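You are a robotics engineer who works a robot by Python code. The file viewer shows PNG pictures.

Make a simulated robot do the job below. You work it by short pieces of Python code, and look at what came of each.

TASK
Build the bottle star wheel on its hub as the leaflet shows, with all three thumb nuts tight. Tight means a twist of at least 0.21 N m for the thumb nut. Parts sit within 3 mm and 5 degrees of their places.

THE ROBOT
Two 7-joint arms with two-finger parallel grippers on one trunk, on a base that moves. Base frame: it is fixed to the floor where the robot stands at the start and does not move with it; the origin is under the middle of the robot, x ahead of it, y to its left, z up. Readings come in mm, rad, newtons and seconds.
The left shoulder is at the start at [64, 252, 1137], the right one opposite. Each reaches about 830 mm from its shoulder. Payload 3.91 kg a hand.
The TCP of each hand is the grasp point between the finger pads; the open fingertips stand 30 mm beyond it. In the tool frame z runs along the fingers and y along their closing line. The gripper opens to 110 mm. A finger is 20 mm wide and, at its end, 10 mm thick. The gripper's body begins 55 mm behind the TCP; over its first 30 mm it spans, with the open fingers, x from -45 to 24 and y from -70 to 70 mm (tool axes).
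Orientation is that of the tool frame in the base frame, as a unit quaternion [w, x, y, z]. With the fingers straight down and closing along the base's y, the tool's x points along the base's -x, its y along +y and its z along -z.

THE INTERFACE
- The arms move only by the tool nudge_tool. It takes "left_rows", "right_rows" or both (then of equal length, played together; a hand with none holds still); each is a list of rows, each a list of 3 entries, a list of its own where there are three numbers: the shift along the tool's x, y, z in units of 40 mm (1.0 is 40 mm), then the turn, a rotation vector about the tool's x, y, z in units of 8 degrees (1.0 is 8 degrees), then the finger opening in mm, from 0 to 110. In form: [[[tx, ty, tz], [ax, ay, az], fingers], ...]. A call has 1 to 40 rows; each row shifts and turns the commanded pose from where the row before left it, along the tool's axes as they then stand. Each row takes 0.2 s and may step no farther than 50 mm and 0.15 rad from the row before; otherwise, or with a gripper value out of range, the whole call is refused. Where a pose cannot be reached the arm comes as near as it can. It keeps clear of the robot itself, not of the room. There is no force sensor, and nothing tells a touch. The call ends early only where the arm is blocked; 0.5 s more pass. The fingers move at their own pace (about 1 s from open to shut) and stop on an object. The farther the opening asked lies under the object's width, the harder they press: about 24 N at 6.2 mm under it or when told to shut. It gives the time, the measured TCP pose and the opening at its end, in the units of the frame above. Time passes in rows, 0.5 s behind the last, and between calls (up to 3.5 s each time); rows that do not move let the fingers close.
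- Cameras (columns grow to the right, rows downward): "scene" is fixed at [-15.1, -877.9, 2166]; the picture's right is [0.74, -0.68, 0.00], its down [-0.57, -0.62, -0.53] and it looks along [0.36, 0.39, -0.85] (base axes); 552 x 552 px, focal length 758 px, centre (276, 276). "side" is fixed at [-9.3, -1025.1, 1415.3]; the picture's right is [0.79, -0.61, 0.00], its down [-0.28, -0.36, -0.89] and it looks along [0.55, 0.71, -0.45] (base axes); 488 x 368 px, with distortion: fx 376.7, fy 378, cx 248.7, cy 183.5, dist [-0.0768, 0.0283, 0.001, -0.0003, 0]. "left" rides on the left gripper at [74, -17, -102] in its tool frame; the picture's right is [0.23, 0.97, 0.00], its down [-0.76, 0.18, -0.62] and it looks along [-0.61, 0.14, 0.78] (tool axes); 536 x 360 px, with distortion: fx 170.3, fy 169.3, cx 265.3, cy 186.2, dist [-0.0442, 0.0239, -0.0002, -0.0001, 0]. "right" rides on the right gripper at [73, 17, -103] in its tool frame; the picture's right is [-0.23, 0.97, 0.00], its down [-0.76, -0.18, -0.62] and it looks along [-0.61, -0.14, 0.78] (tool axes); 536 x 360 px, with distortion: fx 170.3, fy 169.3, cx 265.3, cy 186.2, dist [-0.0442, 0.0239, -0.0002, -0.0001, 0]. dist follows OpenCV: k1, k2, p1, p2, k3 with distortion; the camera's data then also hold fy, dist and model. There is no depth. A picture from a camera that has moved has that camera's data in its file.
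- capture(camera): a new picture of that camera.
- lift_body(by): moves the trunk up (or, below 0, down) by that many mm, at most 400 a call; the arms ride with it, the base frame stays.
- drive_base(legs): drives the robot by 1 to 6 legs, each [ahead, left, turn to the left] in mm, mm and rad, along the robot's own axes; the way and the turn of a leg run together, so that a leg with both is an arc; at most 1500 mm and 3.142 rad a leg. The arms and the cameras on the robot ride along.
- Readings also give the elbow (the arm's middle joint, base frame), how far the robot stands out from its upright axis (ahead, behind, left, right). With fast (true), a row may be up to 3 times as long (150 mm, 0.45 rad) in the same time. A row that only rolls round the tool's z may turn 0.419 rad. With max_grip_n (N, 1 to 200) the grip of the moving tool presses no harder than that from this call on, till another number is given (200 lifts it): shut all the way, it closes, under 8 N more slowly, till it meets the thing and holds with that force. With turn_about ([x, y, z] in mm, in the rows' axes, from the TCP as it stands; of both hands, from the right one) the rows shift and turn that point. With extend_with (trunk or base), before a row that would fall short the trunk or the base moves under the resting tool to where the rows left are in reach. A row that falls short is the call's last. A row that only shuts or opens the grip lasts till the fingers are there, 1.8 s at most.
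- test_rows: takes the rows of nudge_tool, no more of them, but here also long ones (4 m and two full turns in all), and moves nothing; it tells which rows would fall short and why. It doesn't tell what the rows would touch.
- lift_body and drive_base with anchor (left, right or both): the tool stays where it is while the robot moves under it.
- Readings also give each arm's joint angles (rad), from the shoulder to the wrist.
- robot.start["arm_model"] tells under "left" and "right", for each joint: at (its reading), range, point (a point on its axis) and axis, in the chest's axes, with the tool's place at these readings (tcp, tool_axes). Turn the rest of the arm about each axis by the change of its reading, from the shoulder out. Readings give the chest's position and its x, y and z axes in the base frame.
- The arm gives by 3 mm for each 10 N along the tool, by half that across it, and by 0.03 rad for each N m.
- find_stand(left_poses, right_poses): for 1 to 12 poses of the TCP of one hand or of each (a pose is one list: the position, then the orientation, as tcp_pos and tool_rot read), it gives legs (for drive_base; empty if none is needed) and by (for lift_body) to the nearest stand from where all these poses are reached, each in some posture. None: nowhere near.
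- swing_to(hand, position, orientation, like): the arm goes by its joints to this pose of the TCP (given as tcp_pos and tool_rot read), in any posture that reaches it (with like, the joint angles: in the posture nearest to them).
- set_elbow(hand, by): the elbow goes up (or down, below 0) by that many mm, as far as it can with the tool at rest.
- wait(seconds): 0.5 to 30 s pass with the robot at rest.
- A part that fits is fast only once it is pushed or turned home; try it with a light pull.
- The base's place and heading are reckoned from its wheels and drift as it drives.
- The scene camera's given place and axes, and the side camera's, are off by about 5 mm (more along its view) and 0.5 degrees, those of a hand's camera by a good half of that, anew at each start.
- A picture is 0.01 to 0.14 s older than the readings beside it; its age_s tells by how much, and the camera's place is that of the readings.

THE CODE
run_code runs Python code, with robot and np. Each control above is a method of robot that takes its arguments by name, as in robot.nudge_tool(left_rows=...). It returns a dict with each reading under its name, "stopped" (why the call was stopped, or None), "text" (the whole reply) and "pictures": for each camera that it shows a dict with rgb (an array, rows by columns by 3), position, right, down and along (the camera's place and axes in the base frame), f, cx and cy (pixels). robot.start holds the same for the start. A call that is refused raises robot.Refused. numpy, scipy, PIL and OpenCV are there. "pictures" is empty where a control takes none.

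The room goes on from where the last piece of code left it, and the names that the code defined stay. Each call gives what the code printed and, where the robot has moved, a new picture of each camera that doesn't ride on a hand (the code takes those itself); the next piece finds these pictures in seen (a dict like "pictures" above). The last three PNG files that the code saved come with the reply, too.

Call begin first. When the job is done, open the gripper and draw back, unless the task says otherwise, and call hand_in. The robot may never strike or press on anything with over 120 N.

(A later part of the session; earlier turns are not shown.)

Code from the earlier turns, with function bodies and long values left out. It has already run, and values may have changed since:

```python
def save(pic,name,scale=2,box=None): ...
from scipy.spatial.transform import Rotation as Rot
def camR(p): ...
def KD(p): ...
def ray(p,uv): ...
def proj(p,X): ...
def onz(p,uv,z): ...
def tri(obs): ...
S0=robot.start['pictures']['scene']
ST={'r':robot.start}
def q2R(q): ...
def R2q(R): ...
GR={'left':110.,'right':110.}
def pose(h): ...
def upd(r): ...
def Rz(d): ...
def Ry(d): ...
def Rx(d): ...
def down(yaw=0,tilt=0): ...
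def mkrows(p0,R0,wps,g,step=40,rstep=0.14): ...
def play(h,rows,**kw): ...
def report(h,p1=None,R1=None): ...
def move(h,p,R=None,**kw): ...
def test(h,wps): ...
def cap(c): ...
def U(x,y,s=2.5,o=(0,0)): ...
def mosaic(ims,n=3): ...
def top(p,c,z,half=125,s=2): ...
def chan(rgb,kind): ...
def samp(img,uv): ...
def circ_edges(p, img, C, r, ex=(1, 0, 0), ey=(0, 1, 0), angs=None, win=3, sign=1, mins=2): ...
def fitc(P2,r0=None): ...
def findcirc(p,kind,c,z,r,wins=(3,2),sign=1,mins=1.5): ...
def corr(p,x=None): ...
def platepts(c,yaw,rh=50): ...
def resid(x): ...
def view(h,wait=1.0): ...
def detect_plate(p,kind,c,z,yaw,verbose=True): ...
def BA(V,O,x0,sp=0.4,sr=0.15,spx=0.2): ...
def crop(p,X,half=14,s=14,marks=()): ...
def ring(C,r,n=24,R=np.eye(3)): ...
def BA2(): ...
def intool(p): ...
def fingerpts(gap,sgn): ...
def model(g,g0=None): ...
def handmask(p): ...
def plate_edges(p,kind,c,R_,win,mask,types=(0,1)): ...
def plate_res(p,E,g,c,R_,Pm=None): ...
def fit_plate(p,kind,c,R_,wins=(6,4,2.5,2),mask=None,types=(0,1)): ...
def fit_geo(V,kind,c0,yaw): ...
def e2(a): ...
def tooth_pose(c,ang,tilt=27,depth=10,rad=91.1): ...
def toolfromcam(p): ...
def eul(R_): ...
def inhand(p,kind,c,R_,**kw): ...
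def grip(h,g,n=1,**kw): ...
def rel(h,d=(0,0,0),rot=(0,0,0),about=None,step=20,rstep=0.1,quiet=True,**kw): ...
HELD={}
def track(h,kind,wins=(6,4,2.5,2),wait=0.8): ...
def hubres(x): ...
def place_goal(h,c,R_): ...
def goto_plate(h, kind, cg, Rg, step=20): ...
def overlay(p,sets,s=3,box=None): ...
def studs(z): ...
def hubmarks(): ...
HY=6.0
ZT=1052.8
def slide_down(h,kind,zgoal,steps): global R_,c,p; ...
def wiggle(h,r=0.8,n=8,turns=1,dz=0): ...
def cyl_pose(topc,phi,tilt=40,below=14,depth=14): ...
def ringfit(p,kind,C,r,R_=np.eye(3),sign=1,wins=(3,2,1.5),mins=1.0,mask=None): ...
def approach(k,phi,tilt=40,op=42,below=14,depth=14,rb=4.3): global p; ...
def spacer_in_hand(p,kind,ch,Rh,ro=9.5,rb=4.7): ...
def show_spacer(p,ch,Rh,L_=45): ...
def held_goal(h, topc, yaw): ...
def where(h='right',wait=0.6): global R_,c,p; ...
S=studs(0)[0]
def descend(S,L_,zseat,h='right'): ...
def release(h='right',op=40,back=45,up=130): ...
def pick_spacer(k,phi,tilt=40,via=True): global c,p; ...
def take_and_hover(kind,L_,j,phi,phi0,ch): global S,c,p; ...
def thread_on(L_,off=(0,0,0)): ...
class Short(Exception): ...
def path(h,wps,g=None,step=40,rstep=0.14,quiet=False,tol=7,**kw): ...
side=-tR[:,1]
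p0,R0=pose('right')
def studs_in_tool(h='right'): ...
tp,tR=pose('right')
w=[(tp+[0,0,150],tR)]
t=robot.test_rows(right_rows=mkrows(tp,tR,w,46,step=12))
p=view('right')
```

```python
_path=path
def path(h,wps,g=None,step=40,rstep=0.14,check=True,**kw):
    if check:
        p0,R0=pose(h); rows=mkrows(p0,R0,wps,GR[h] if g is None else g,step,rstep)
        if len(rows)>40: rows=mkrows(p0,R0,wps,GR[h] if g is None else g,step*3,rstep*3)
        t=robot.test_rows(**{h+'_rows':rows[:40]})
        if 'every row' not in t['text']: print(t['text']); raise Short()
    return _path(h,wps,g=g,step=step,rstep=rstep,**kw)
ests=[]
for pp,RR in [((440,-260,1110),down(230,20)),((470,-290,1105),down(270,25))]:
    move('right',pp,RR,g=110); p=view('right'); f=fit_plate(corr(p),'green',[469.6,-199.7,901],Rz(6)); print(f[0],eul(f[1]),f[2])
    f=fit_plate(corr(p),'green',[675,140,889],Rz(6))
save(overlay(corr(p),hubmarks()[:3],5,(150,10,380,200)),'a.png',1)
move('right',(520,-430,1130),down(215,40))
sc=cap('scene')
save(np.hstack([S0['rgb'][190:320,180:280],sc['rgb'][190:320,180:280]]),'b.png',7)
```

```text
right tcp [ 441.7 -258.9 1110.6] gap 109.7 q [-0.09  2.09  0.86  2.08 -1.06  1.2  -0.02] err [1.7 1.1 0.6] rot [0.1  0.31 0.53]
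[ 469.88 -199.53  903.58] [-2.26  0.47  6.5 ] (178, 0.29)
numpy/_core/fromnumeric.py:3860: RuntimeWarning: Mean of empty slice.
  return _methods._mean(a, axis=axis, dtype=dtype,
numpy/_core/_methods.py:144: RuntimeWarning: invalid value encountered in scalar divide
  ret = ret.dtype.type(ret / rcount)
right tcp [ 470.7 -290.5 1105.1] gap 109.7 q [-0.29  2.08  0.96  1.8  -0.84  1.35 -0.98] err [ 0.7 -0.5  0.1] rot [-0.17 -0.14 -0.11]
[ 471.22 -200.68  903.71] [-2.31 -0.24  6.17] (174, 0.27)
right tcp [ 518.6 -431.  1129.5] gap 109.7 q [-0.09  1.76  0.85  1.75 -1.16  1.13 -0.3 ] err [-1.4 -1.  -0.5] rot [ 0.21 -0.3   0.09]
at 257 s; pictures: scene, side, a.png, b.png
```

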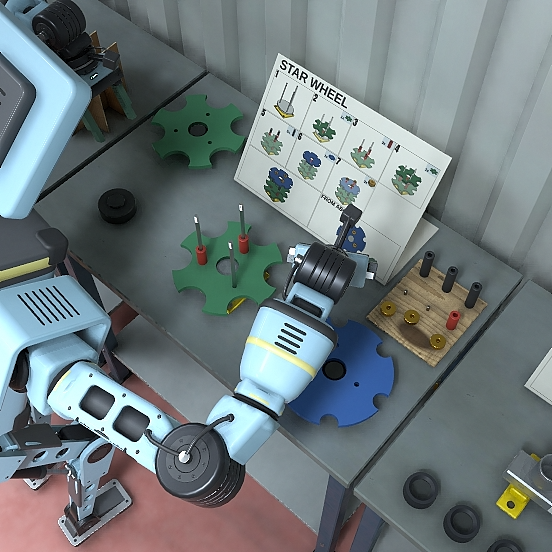

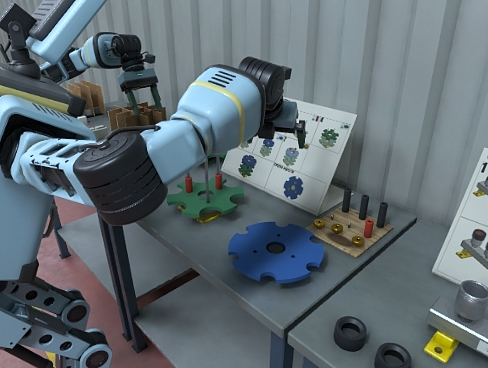

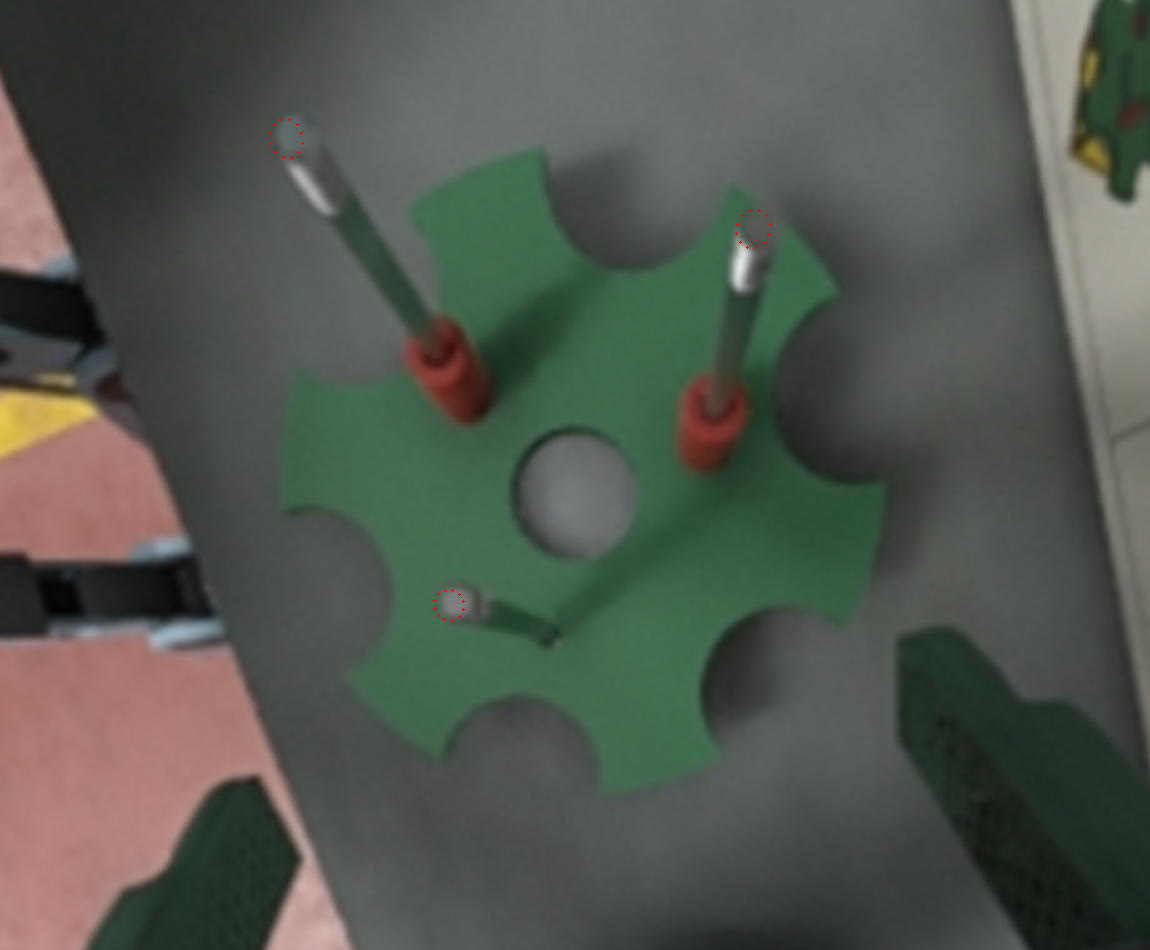

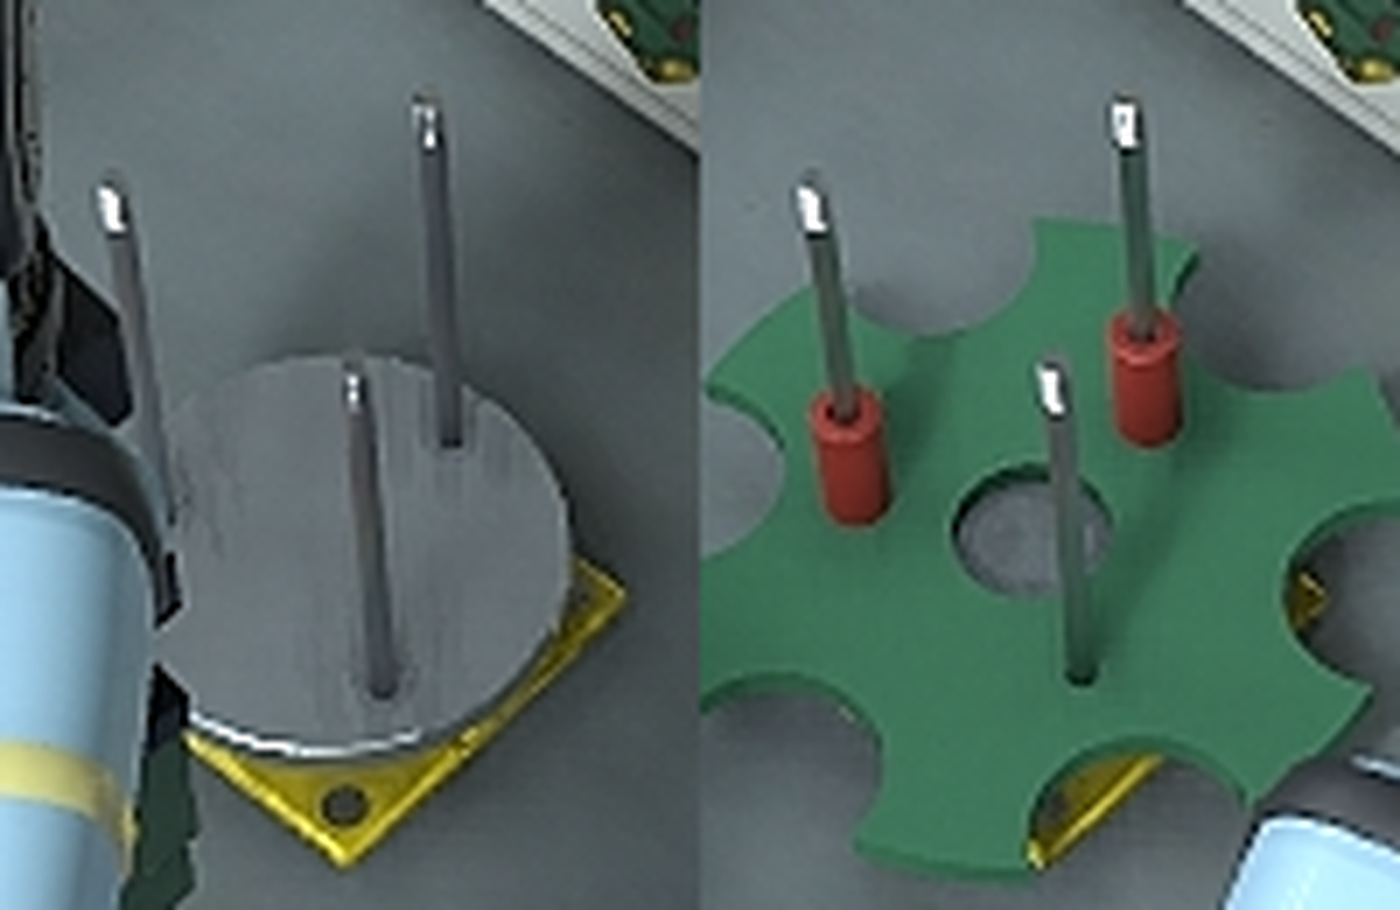

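```python
HUB=np.array([470.3,-199.9,891.])
r_=pick_spacer('r2',178)
if abs(r_[0][1])<2.5 and r_[3]<0.3 and sum(r_[2])>30:
    take_and_hover('red',48,2,235,178,r_[0])
else: save(show_spacer(p,r_[0],HELD['right'][1],48),'a.png',1)
```

```text
right tcp [ 704.5 -580.8  947.4] gap 42.0 q [-0.95  2.26  0.96  0.76 -0.96  0.64 -0.27] err [-1.95 -1.31 -0.32] rot [0.09 0.23 0.08]
top (array([ 714.97, -581.61,  909.  ]), np.float64(4.41), np.float64(0.25), 36) [ 715.45 -579.8   909.  ]
before grip (array([8.02, 1.62, 2.97]), array([9.21, 4.79]), [33, 36], np.float64(0.12421647049490048))
gap 26.2
gap 19.1
right tcp [ 443.8 -252.9 1105.3] gap 18.9 q [-0.11  1.86  0.87  2.2  -1.12  0.95 -0.15] err [-0.21 -1.65 -1.64] rot [-0.03 -0.3   0.08]
(array([8.11, 0.75, 3.05]), array([9.11, 4.77]), [33, 24], np.float64(0.09005332999927962))
t 272.3 held [ 448.24 -245.64 1108.3 ] (by tcp [ 448.97 -246.21 1108.38]) tilt [-0.32 -0.14]
stud [ 449.96 -245.58    0.  ]
at 272 s; pictures: scene, side, a.png, b.png
```

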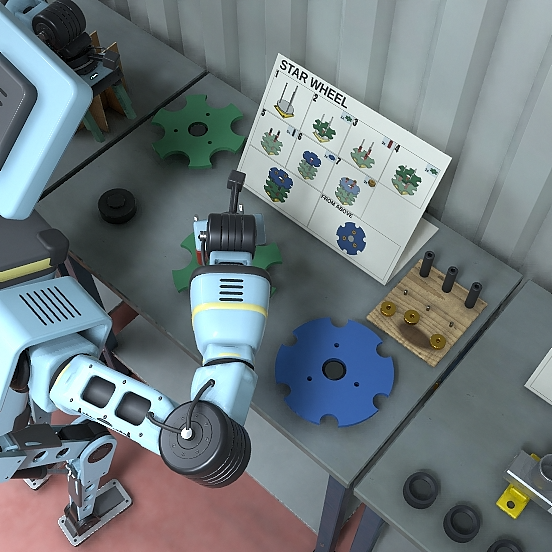

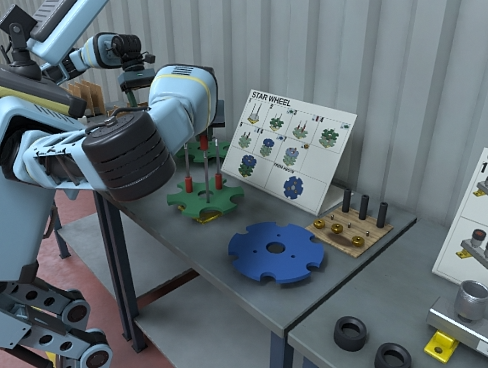

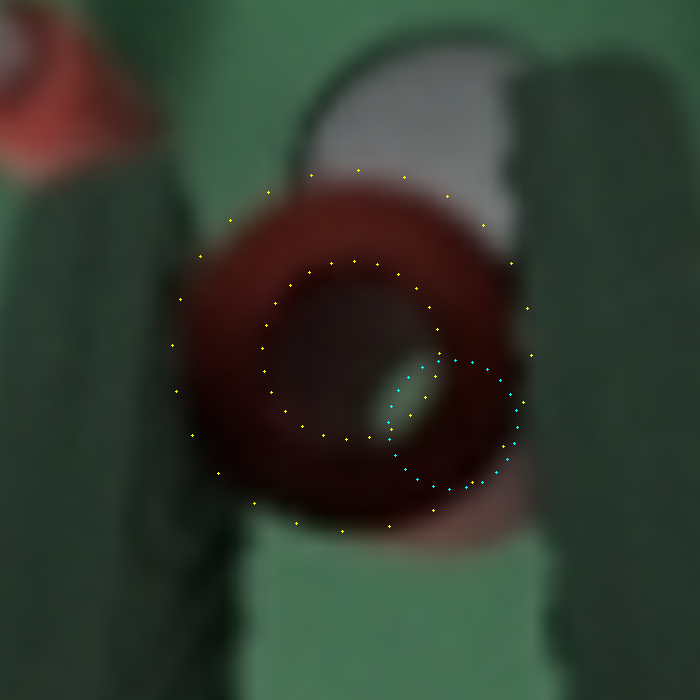

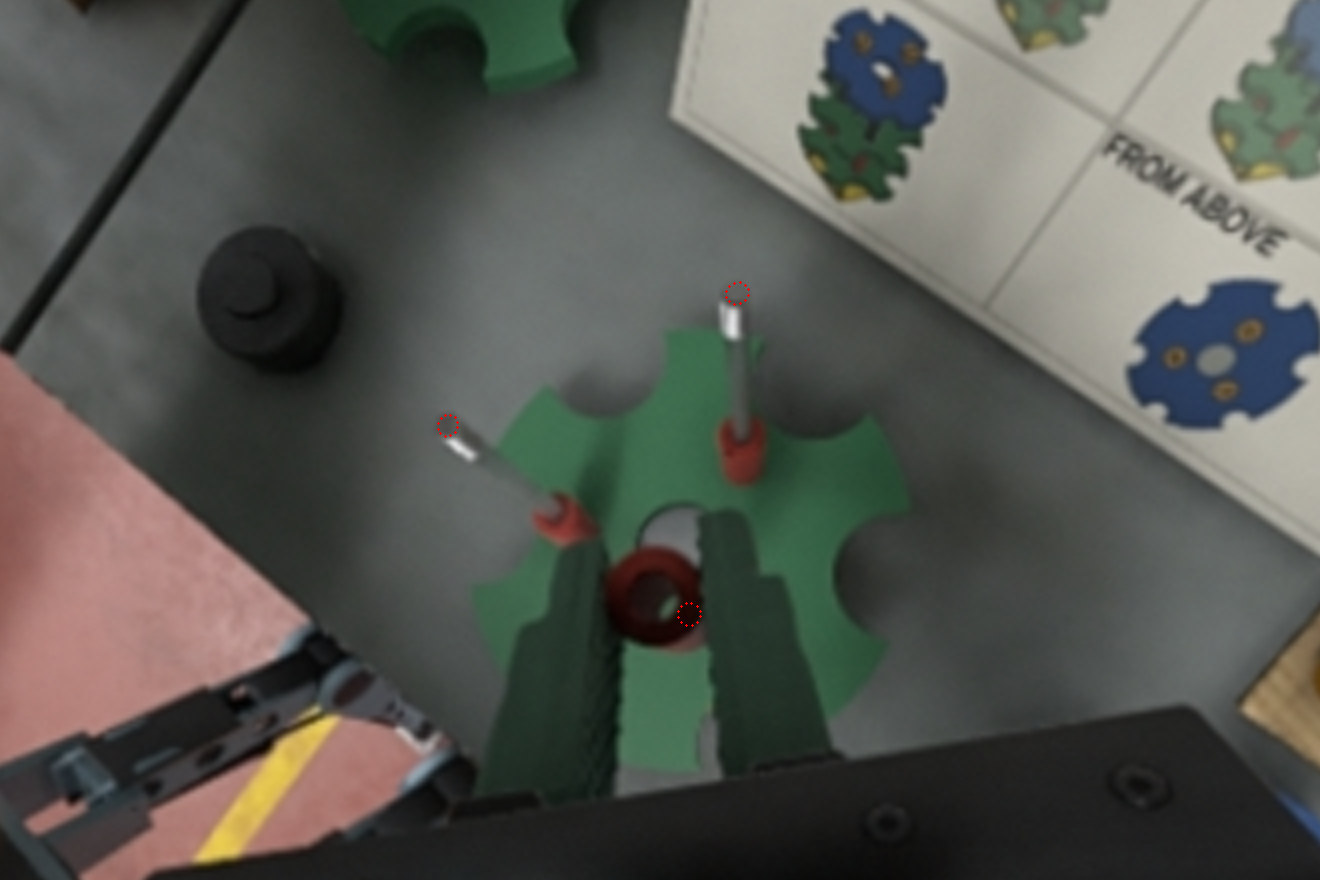

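```python
ok=thread_on(48)
if ok: ok=descend(S,48,908)
print(ok); report('right')
PL=(np.array([470.3,-199.9,903.6]),Rx(-2.3)@Rz(6))
f=fit_plate(corr(p),'green',*PL); print(f[0],eul(f[1]),f[2])
if ok:
    for i in range(4):
        rel('right',(0,0,-2.2),step=1.2); where()
        f=fit_plate(corr(p),'green',f[0],f[1]); print('   plate',f[0],eul(f[1]),f[2])
save(p,'a.png',2.5)
```

```text
t 273.6 held [ 449.46 -247.08 1105.41] (by tcp [ 449.29 -246.52 1104.67]) tilt [-0.35 -0.19]
t 275.2 held [ 450.39 -245.13 1097.64] (by tcp [ 450.3  -245.52 1097.15]) tilt [-0.37 -0.02]
t 276.4 held [ 450.   -245.6  1091.63] (by tcp [ 450.07 -245.61 1091.57]) tilt [-0.28 -0.2 ]
t 277.6 held [ 449.33 -244.84 1086.48] (by tcp [ 449.27 -245.71 1086.17]) tilt [-0.26 -0.05]
t 278.8 held [ 449.27 -244.95 1081.66] (by tcp [ 449.69 -245.   1080.84]) tilt [-0.27  0.01]
t 280.0 held [ 450.33 -244.41 1077.37] (by tcp [ 449.99 -245.   1076.84]) tilt [-0.25 -0.01]
t 281.2 held [ 450.31 -245.73 1072.12] (by tcp [ 449.99 -246.22 1071.08]) tilt [-0.28 -0.18]
t 282.6 held [ 450.63 -245.5  1060.71] (by tcp [ 449.48 -246.4  1059.76]) tilt [-0.23 -0.11]
t 284.0 held [ 449.27 -245.81 1047.6 ] (by tcp [ 449.19 -245.92 1046.07]) tilt [-0.32 -0.16]
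t 285.9 held [ 451.01 -245.56 1022.26] (by tcp [ 449.   -245.32 1023.25]) tilt [-0.29  0.  ]
t 287.7 held [ 450.06 -245.26  997.3 ] (by tcp [ 449.9  -245.13  995.97]) tilt [-0.25 -0.09]
t 289.7 held [ 450.3  -245.98  972.53] (by tcp [ 449.89 -245.62  972.18]) tilt [-0.26 -0.18]
t 291.0 held [ 450.19 -246.    958.7 ] (by tcp [ 447.39 -245.02  959.08]) tilt [-0.4  -0.21]
t 292.0 held [ 448.51 -245.31  957.58] (by tcp [ 449.59 -246.72  956.37]) tilt [-0.33 -0.11]
True
right tcp [ 444.3 -253.   953.5] gap 18.9 q [-0.47  1.85  0.72  2.26 -1.53  0.59 -0.1 ]
[ 468.17 -200.4   901.79] [-0.17  0.12  6.17] (124, 0.2)
t 293.2 held [ 449.21 -244.9   955.77] (by tcp [ 449.89 -246.02  953.87]) tilt [-0.35 -0.07]
   plate [ 469.02 -200.09  901.98] [-0.11  0.19  6.18] (122, 0.22)
t 294.4 held [ 450.47 -245.1   952.88] (by tcp [ 448.89 -245.62  952.18]) tilt [-0.34 -0.12]
   plate [ 470.54 -200.19  901.34] [-0.1   0.2   6.18] (121, 0.19)
t 295.5 held [ 449.54 -246.6   951.  ] (by tcp [ 451.29 -245.92  951.17]) tilt [-0.41 -0.22]
   plate [ 469.82 -201.68  900.65] [-0.14  0.1   6.12] (120, 0.25)
t 296.6 held [ 449.53 -246.61  951.03] (by tcp [ 451.26 -246.01  951.1 ]) tilt [-0.41 -0.33]
   plate [ 469.76 -201.47  900.7 ] [-0.22  0.1   6.14] (120, 0.18)
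at 297 s; pictures: scene, side, a.png
```

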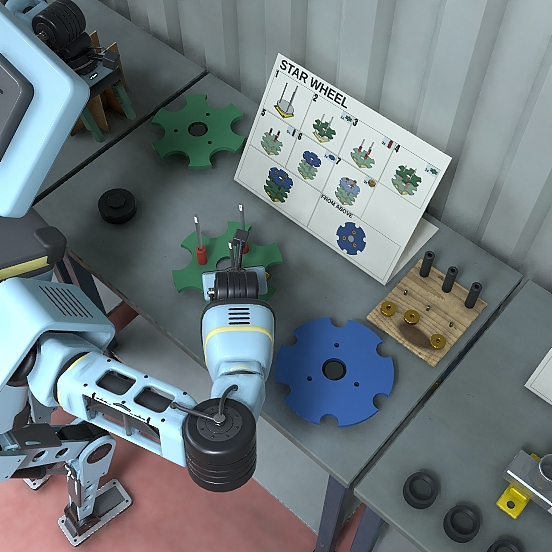

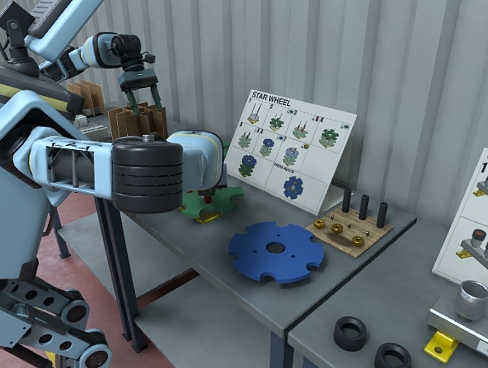

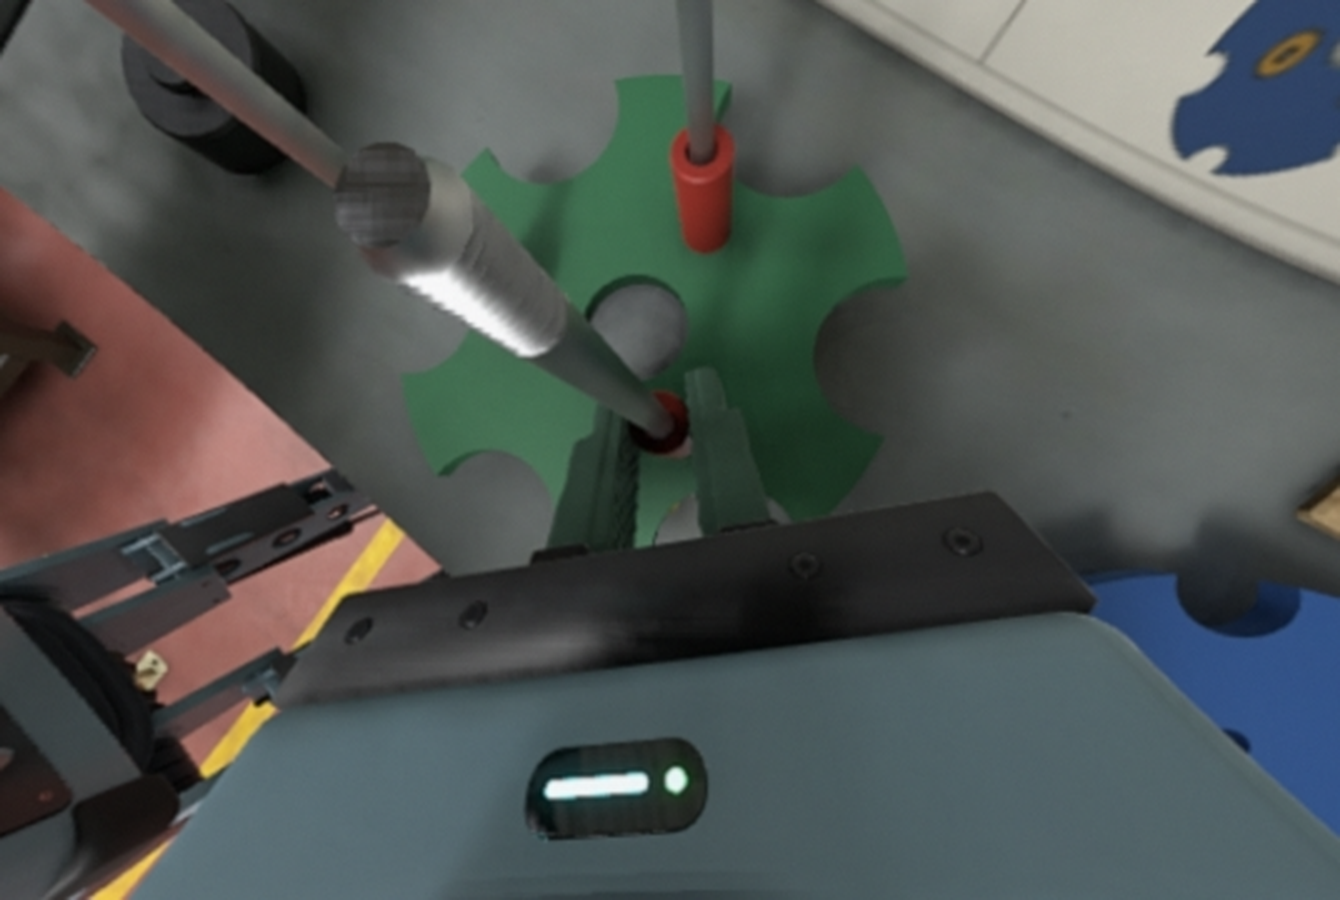

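```python
release(back=20,up=150); report('right')
path('right',[((470,-400,1140),down(240,40)),((420,-500,1130),down(250,35))])
print(ST['r']['robot x, y, heading'])
sc=cap('scene')
for uv in [(198,129),(176.5,129.5),(208.5,111.5),(208,145)]: print(onz(sc,uv,889))
path('left',[((520,110,1060),down(150,25)),((610,115,975),down(190,27))],g=72)
p=view('left'); save(top(corr(p),(672,135),889,140,3),'a.png',1); save(p,'b.png',2.5)
```

```text
gap 39.7
right tcp [ 432.3 -268.7 1125.6] gap 39.7 q [-0.05  1.81  0.89  2.19 -1.09  1.04 -0.18]
right tcp [ 420.4 -497.  1130.9] gap 39.7 q [ 0.02  1.62  0.86  1.56 -0.96  1.7  -1.02] err [0.4 3.  0.9] rot [-0.13  0.03 -0.33]
[-3.2, 5.5, 0.008]
[669.8  126.33 889.  ]
[632.94 158.23 889.  ]
[722.36 151.99 889.  ]
[655.48  73.89 889.  ]
left tcp [609.4 114.5 976.1] gap 71.9 q [ 2.19  0.42 -1.76  1.61 -1.91  1.35  1.41] err [-0.6 -0.5  1.1] rot [ 0.12 -0.28 -0.06]
at 306 s; pictures: scene, side, a.png, b.png
```

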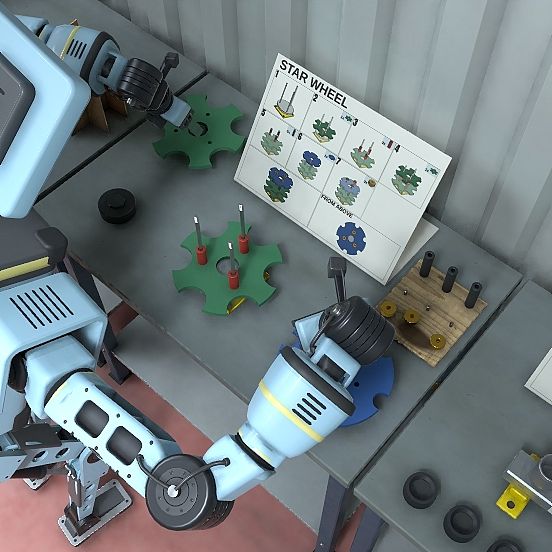

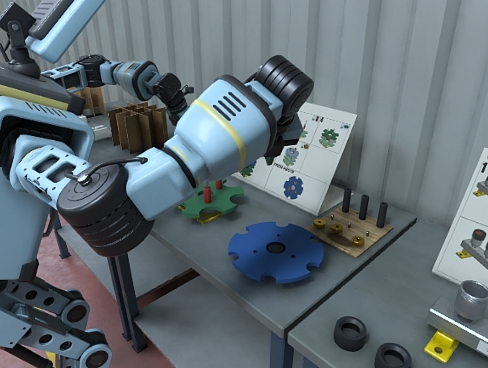

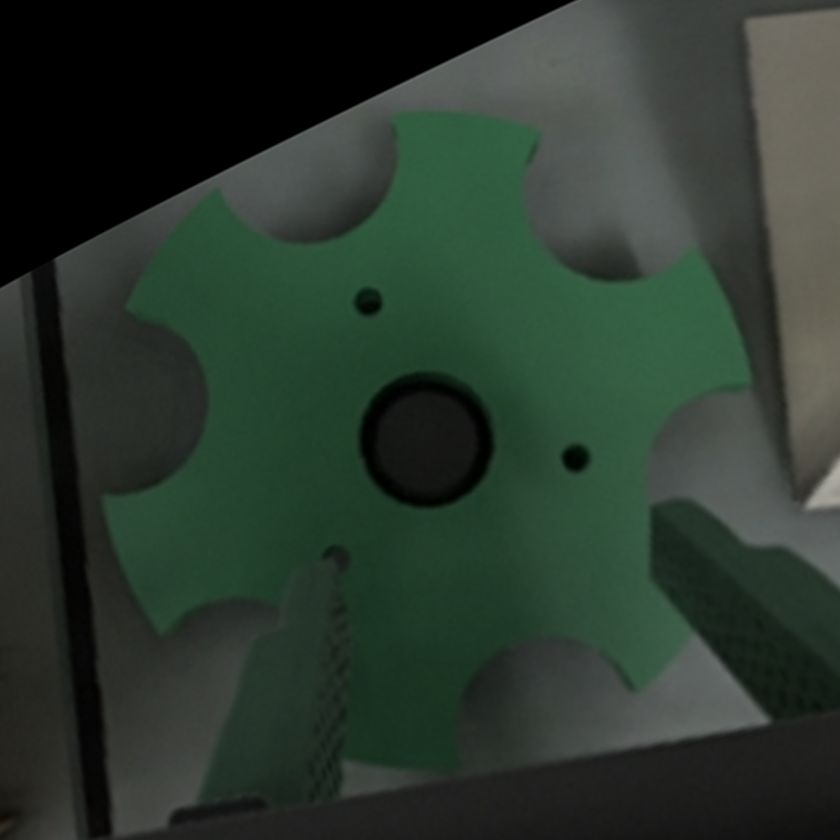

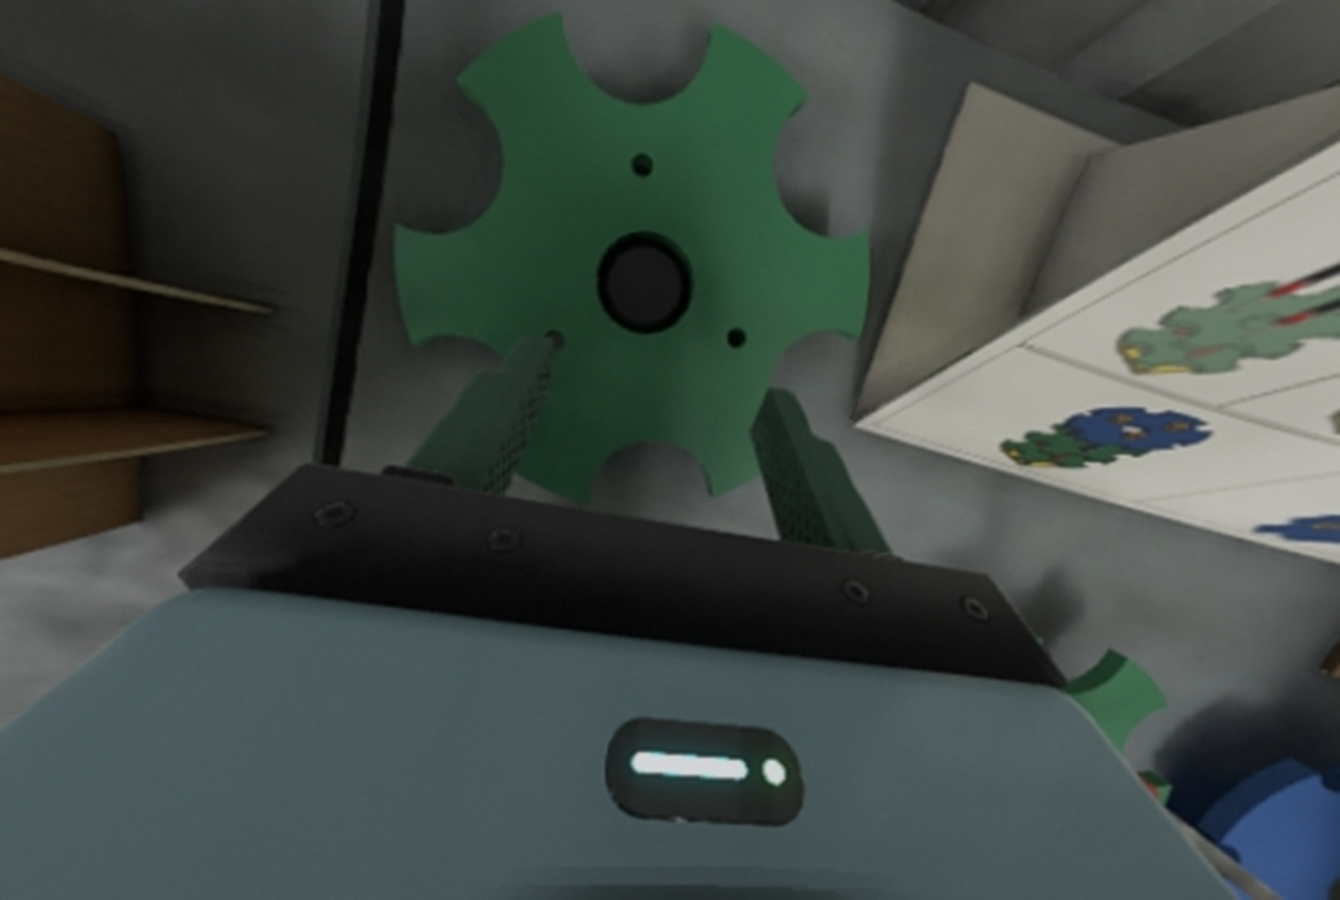

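```python
c,R_,q=fit_plate(corr(p),'green',(665.3,132.7,889),Rz(23)); print(c,eul(R_),q)
G2=np.r_[c[:2],889.]; Y2=eul(R_)[2]
gp,gR=tooth_pose(G2,Y2+150); hp,hR=tooth_pose([HUB[0],HUB[1],961],HY+150)
t=test('left',[(gp+[0,0,45],gR),(gp,gR),(gp+[0,0,30],gR),(gp+[-110,0,195],gR),(hp+[0,0,125],hR),(hp,hR),(hp+[-15,7,35],hR),(hp+[-15,7,170],hR)])
if 'every row' in t['text']:
    move('left',gp+[0,0,45],gR,g=72)
    p=view('left'); c,R_,q=fit_plate(corr(p),'green',G2,Rz(Y2)); print(c,eul(R_),q)
    gp,gR=tooth_pose(np.r_[c[:2],c[2]],eul(R_)[2]+150); tp,tR=toolfromcam(p)
    rel('left',gp-tp,np.degrees(Rot.from_matrix(gR@tR.T).as_rotvec()),step=12)
    HELD['left']=(gR.T@(c-gp),gR.T@R_); print('nominal',HELD['left'][0],eul(HELD['left'][1]))
    p,c,R_=track('left','green'); save(p,'a.png',2)
```

```text
[665.27 133.01 890.57] [-0.    0.83 22.86] (173, 0.2)
every row is in reach
left tcp [571.3 144.5 938. ] gap 71.9 q [ 2.16  0.62 -1.8   1.84 -1.96  1.19  1.19] err [ 0.92 -0.4   0.09] rot [-0.14  0.13 -0.09]
[665.24 132.41 889.81] [ 0.57 -0.32 23.02] (171, 0.2)
nominal [83.44 -0.   46.9 ] [-165.17  -22.84  -32.86]
t 310.6 hand [83.71 -0.53 47.34] [-165.19  -22.84  -33.11] (135, 0.18) | world [664.8  132.49 889.94] [ 0.17 -0.24 22.99] gap 71.9
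at 311 s; pictures: scene, side, a.png
```

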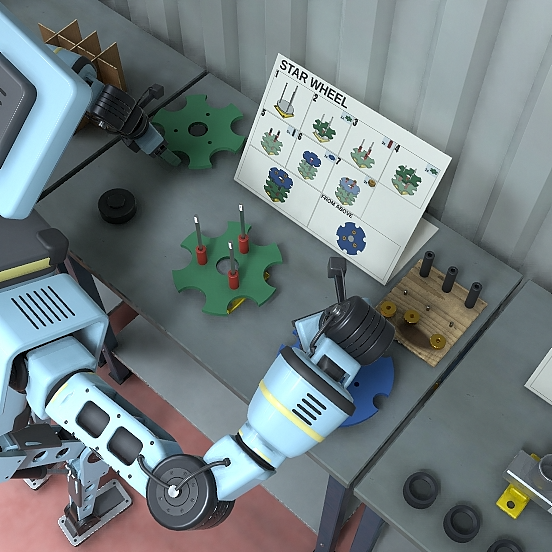

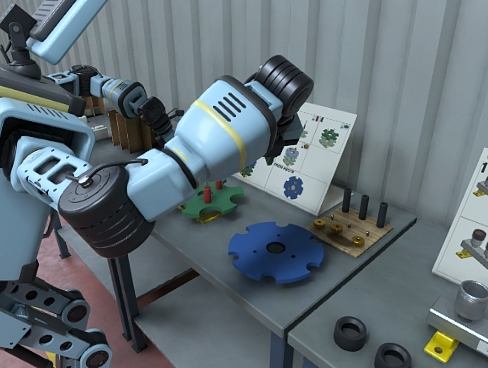

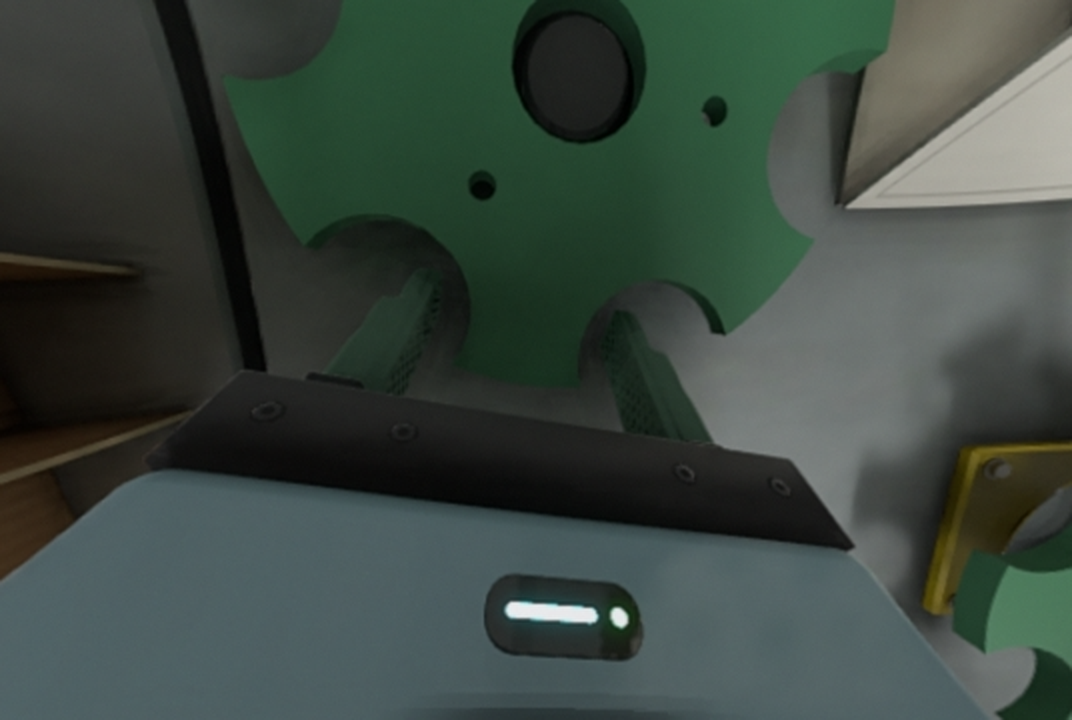

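```python
grip('left',52); grip('left',0)
rel('left',(0,0,18),step=4); p,c,R_=track('left','green')
assert abs(eul(R_)[:2]).max()<2 and c[2]>902
rel('left',(-110,-10,178),step=20); p,c,R_=track('left','green')
assert c[2]>1078
rel('left',(-80,-150,0),(0,0,-17),about=c,step=20); p,c,R_=track('left','green')
HUB=np.array([469.9,-199.9,891.])
goto_plate('left','green',[HUB[0],HUB[1],ZT+26],Rz(HY)); p,c,R_=track('left','green')
goto_plate('left','green',[HUB[0],HUB[1],ZT+15],Rz(HY)); p,c,R_=track('left','green')
save(overlay(corr(p),hubmarks()[:3]+[(ring(x,9.5,16),(255,255,0)) for x in studs(951)]+[(ring([469.8,-199.9,901],110,120),(0,255,255))],5,(110,0,420,200)),'a.png',1)
```

```text
gap 52.0
gap 49.0
t 314.3 hand [83.9   0.08 47.45] [-165.13  -22.65  -33.05] (126, 0.2) | world [665.16 132.66 906.28] [ 0.51 -0.43 23.11] gap 48.8
t 318.1 hand [83.82  0.25 47.95] [-165.16  -23.2   -33.06] (111, 0.36) | world [ 552.84  121.46 1084.99] [ 0.32  0.16 23.03] gap 48.8
t 321.0 hand [83.79  0.24 47.95] [-165.4   -23.15  -32.94] (108, 0.15) | world [ 475.33  -28.03 1084.36] [0.05 0.07 6.31] gap 48.8
t 324.0 hand [83.84  0.06 47.89] [-165.74  -23.08  -32.89] (119, 0.29) | world [ 468.32 -201.73 1079.21] [-0.11 -0.42  5.82] gap 48.8
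t 325.3 hand [83.8   0.06 47.82] [-165.88  -23.05  -32.84] (118, 0.24) | world [ 470.25 -198.45 1068.72] [-0.45  0.37  5.82] gap 48.8
at 325 s; pictures: scene, side, a.png
```

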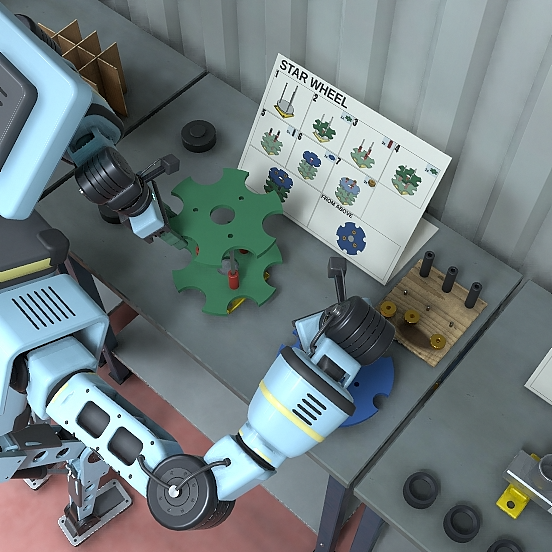

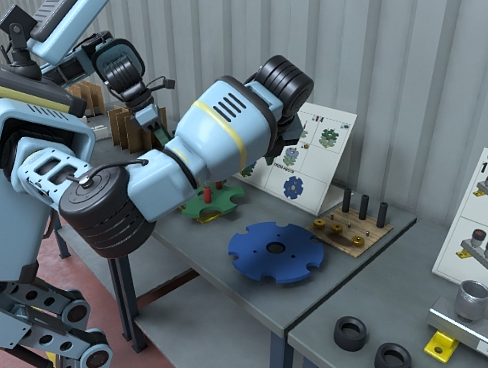

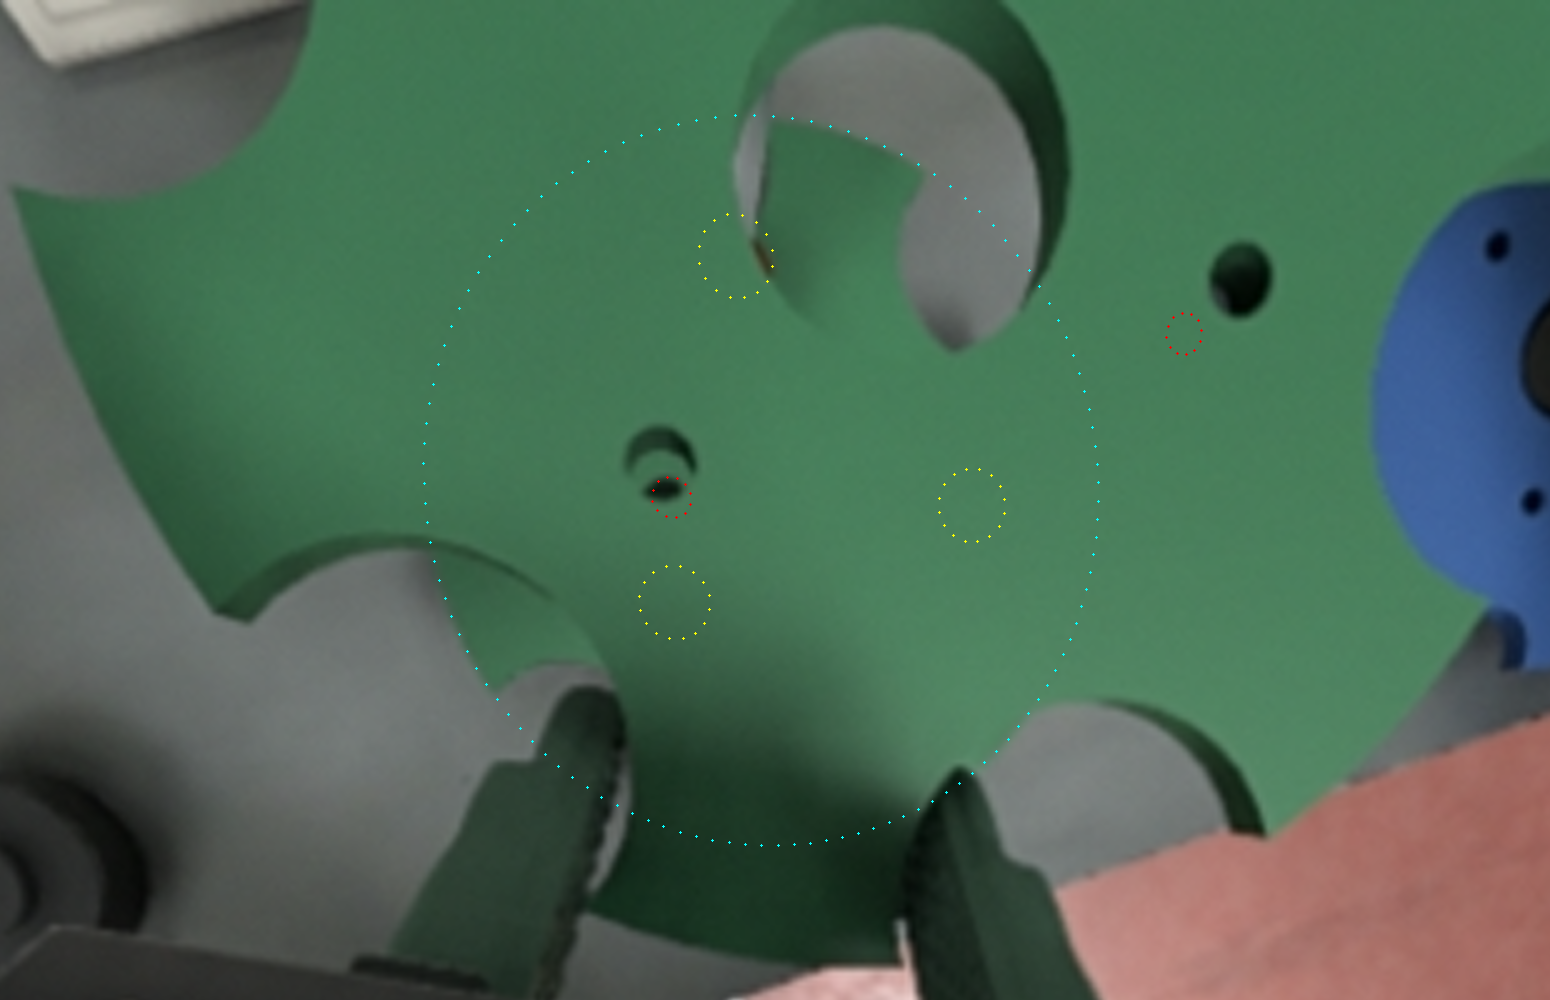

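```python
rel('left',(0,-0.3,-3.5),(0.2,-0.15,0.1),about=c,step=2); p,c,R_=track('left','green',wins=(3,2)); pa=p
rel('left',(0,0,-3.5),step=2); p,c,R_=track('left','green',wins=(3,2)); pb=p
rel('left',(0,0,-3),step=2); p,c,R_=track('left','green',wins=(3,2))
ch,Rh=HELD['left']
ims=[]
for q in (pa,pb,p):
    for j in (1,2):
        X=ch+Rh@(50*e2(120*j)); ims.append(crop(intool(q),X,half=14,s=14,marks=[(ring(X,4.5,R=Rh),(255,255,0))]))
save(mosaic(ims[0::2]+ims[1::2],3),'a.png',1)
```

```text
t 326.9 hand [83.8   0.09 47.84] [-165.85  -23.03  -32.83] (115, 0.24) | world [ 468.9  -198.81 1064.49] [-0.23 -0.01  5.79] gap 48.8
t 328.4 hand [83.79  0.17 47.95] [-165.67  -23.2   -32.91] (116, 0.22) | world [ 469.59 -199.52 1060.77] [-0.06  0.16  5.92] gap 48.8
t 329.9 hand [83.82  0.16 47.92] [-165.68  -23.22  -32.94] (116, 0.24) | world [ 470.76 -200.35 1057.79] [-0.07  0.2   5.91] gap 48.8
at 330 s; pictures: scene, side, a.png
```

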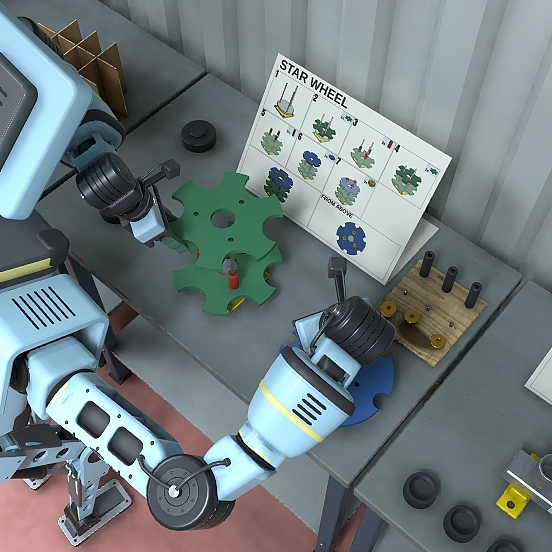

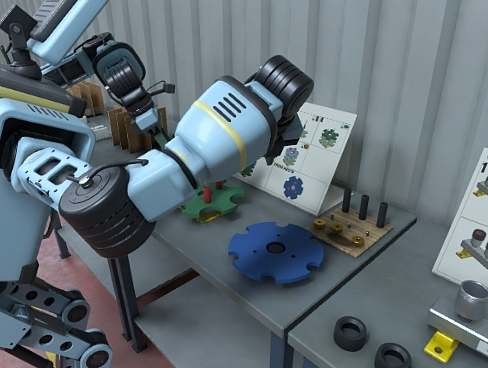

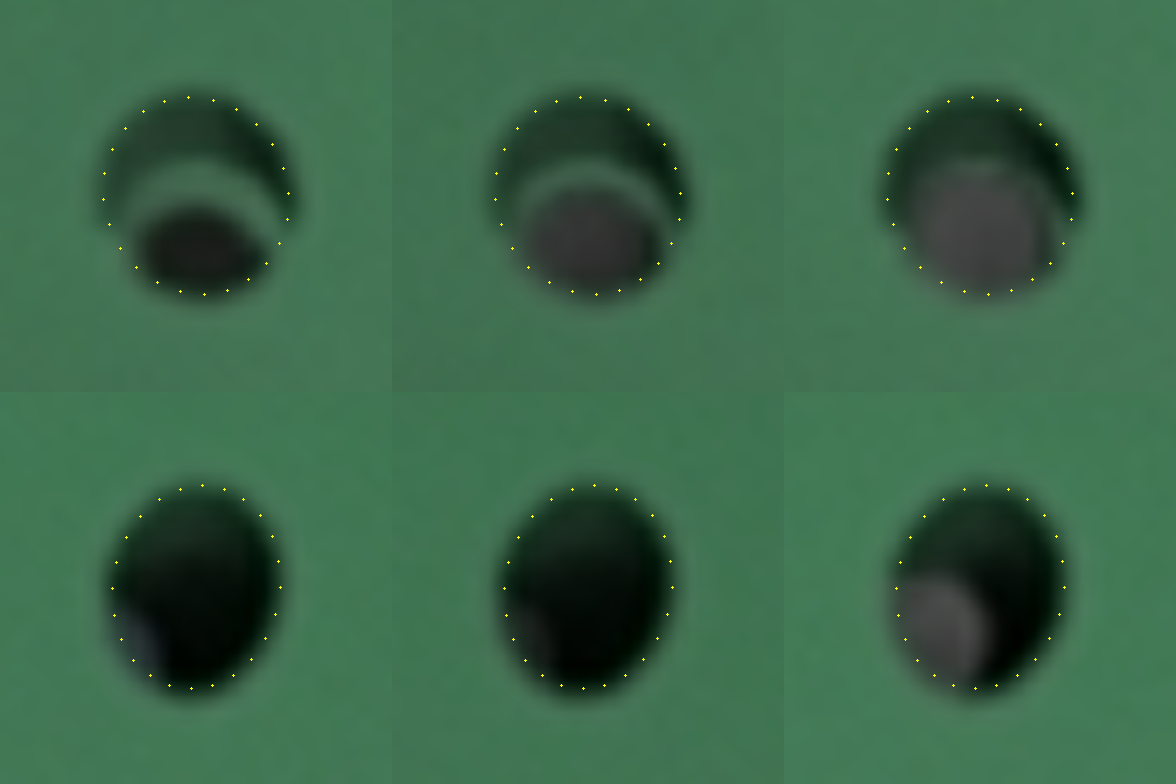

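```python
def slide_plate(h,kind,zgoal,steps):
    global p,c,R_
    ch0=HELD[h][0].copy(); zexp=c[2]
    for dz in steps:
        dz=min(dz,zexp-zgoal)
        if dz<0.5: break
        rel(h,(0,0,-dz),step=3 if dz<7 else 5); zexp-=dz; p,c,R_=track(h,kind,wins=(4,3,2),wait=0.5)
        if c[2]-zexp>2.6:
            print('lag',c[2]-zexp); wiggle(h,0.9); p,c,R_=track(h,kind,wins=(4,3,2),wait=0.5)
            if c[2]-zexp>2.6: print('still'); return False
        zexp+=0.3*(c[2]-zexp)
        if abs(eul(R_)[:2]).max()>2 or np.linalg.norm(HELD[h][0]-ch0)>2.5: print('check'); return False
    return True
ok=slide_plate('left','green',965,[5,5,5,5,8,15,20,25,25]); print(ok)
save(p,'a.png',2)
```

```text
t 331.1 hand [83.88  0.17 47.74] [-165.87  -22.97  -32.87] (115, 0.25) | world [ 470.63 -199.54 1053.78] [-0.19 -0.01  5.94] gap 48.8
t 332.4 hand [84.03  0.04 47.92] [-165.8   -23.34  -33.02] (111, 0.39) | world [ 469.09 -198.62 1047.65] [-0.2   0.34  5.99] gap 48.8
t 333.6 hand [84.01  0.04 47.72] [-165.9   -23.13  -32.96] (113, 0.38) | world [ 471.3  -199.56 1047.21] [-0.83 -0.33  5.93] gap 48.8
lag 4.2559754012436315
t 336.1 hand [84.12  0.01 47.42] [-166.12  -22.94  -32.94] (106, 0.37) | world [ 469.73 -199.91 1044.55] [-0.5  -0.07  5.97] gap 48.8
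t 337.2 hand [84.11 -0.04 47.46] [-166.11  -22.88  -32.96] (108, 0.45) | world [ 470.02 -199.97 1039.04] [-0.48 -0.15  5.96] gap 48.8
t 338.5 hand [84.    0.1  47.36] [-166.12  -22.76  -32.89] (112, 0.34) | world [ 469.79 -198.54 1031.51] [-0.46 -0.31  5.93] gap 48.8
t 339.9 hand [83.84  0.23 47.35] [-166.09  -22.64  -32.75] (114, 0.25) | world [ 468.02 -199.61 1015.08] [-0.31 -0.36  5.8 ] gap 48.8
t 341.6 hand [83.81  0.33 47.45] [-165.95  -22.83  -32.75] (115, 0.29) | world [ 469.71 -199.91  994.53] [-0.26 -0.25  5.91] gap 48.8
t 343.5 hand [83.78  0.46 47.87] [-165.36  -23.    -32.97] (116, 0.23) | world [ 470.39 -199.4   969.88] [ 0.29 -0.02  5.95] gap 48.8
t 344.6 hand [83.79  0.4  47.65] [-165.67  -22.82  -32.84] (114, 0.25) | world [ 468.99 -200.51  964.71] [ 0.   -0.22  5.86] gap 48.8
True
at 345 s; pictures: scene, side, a.png
```

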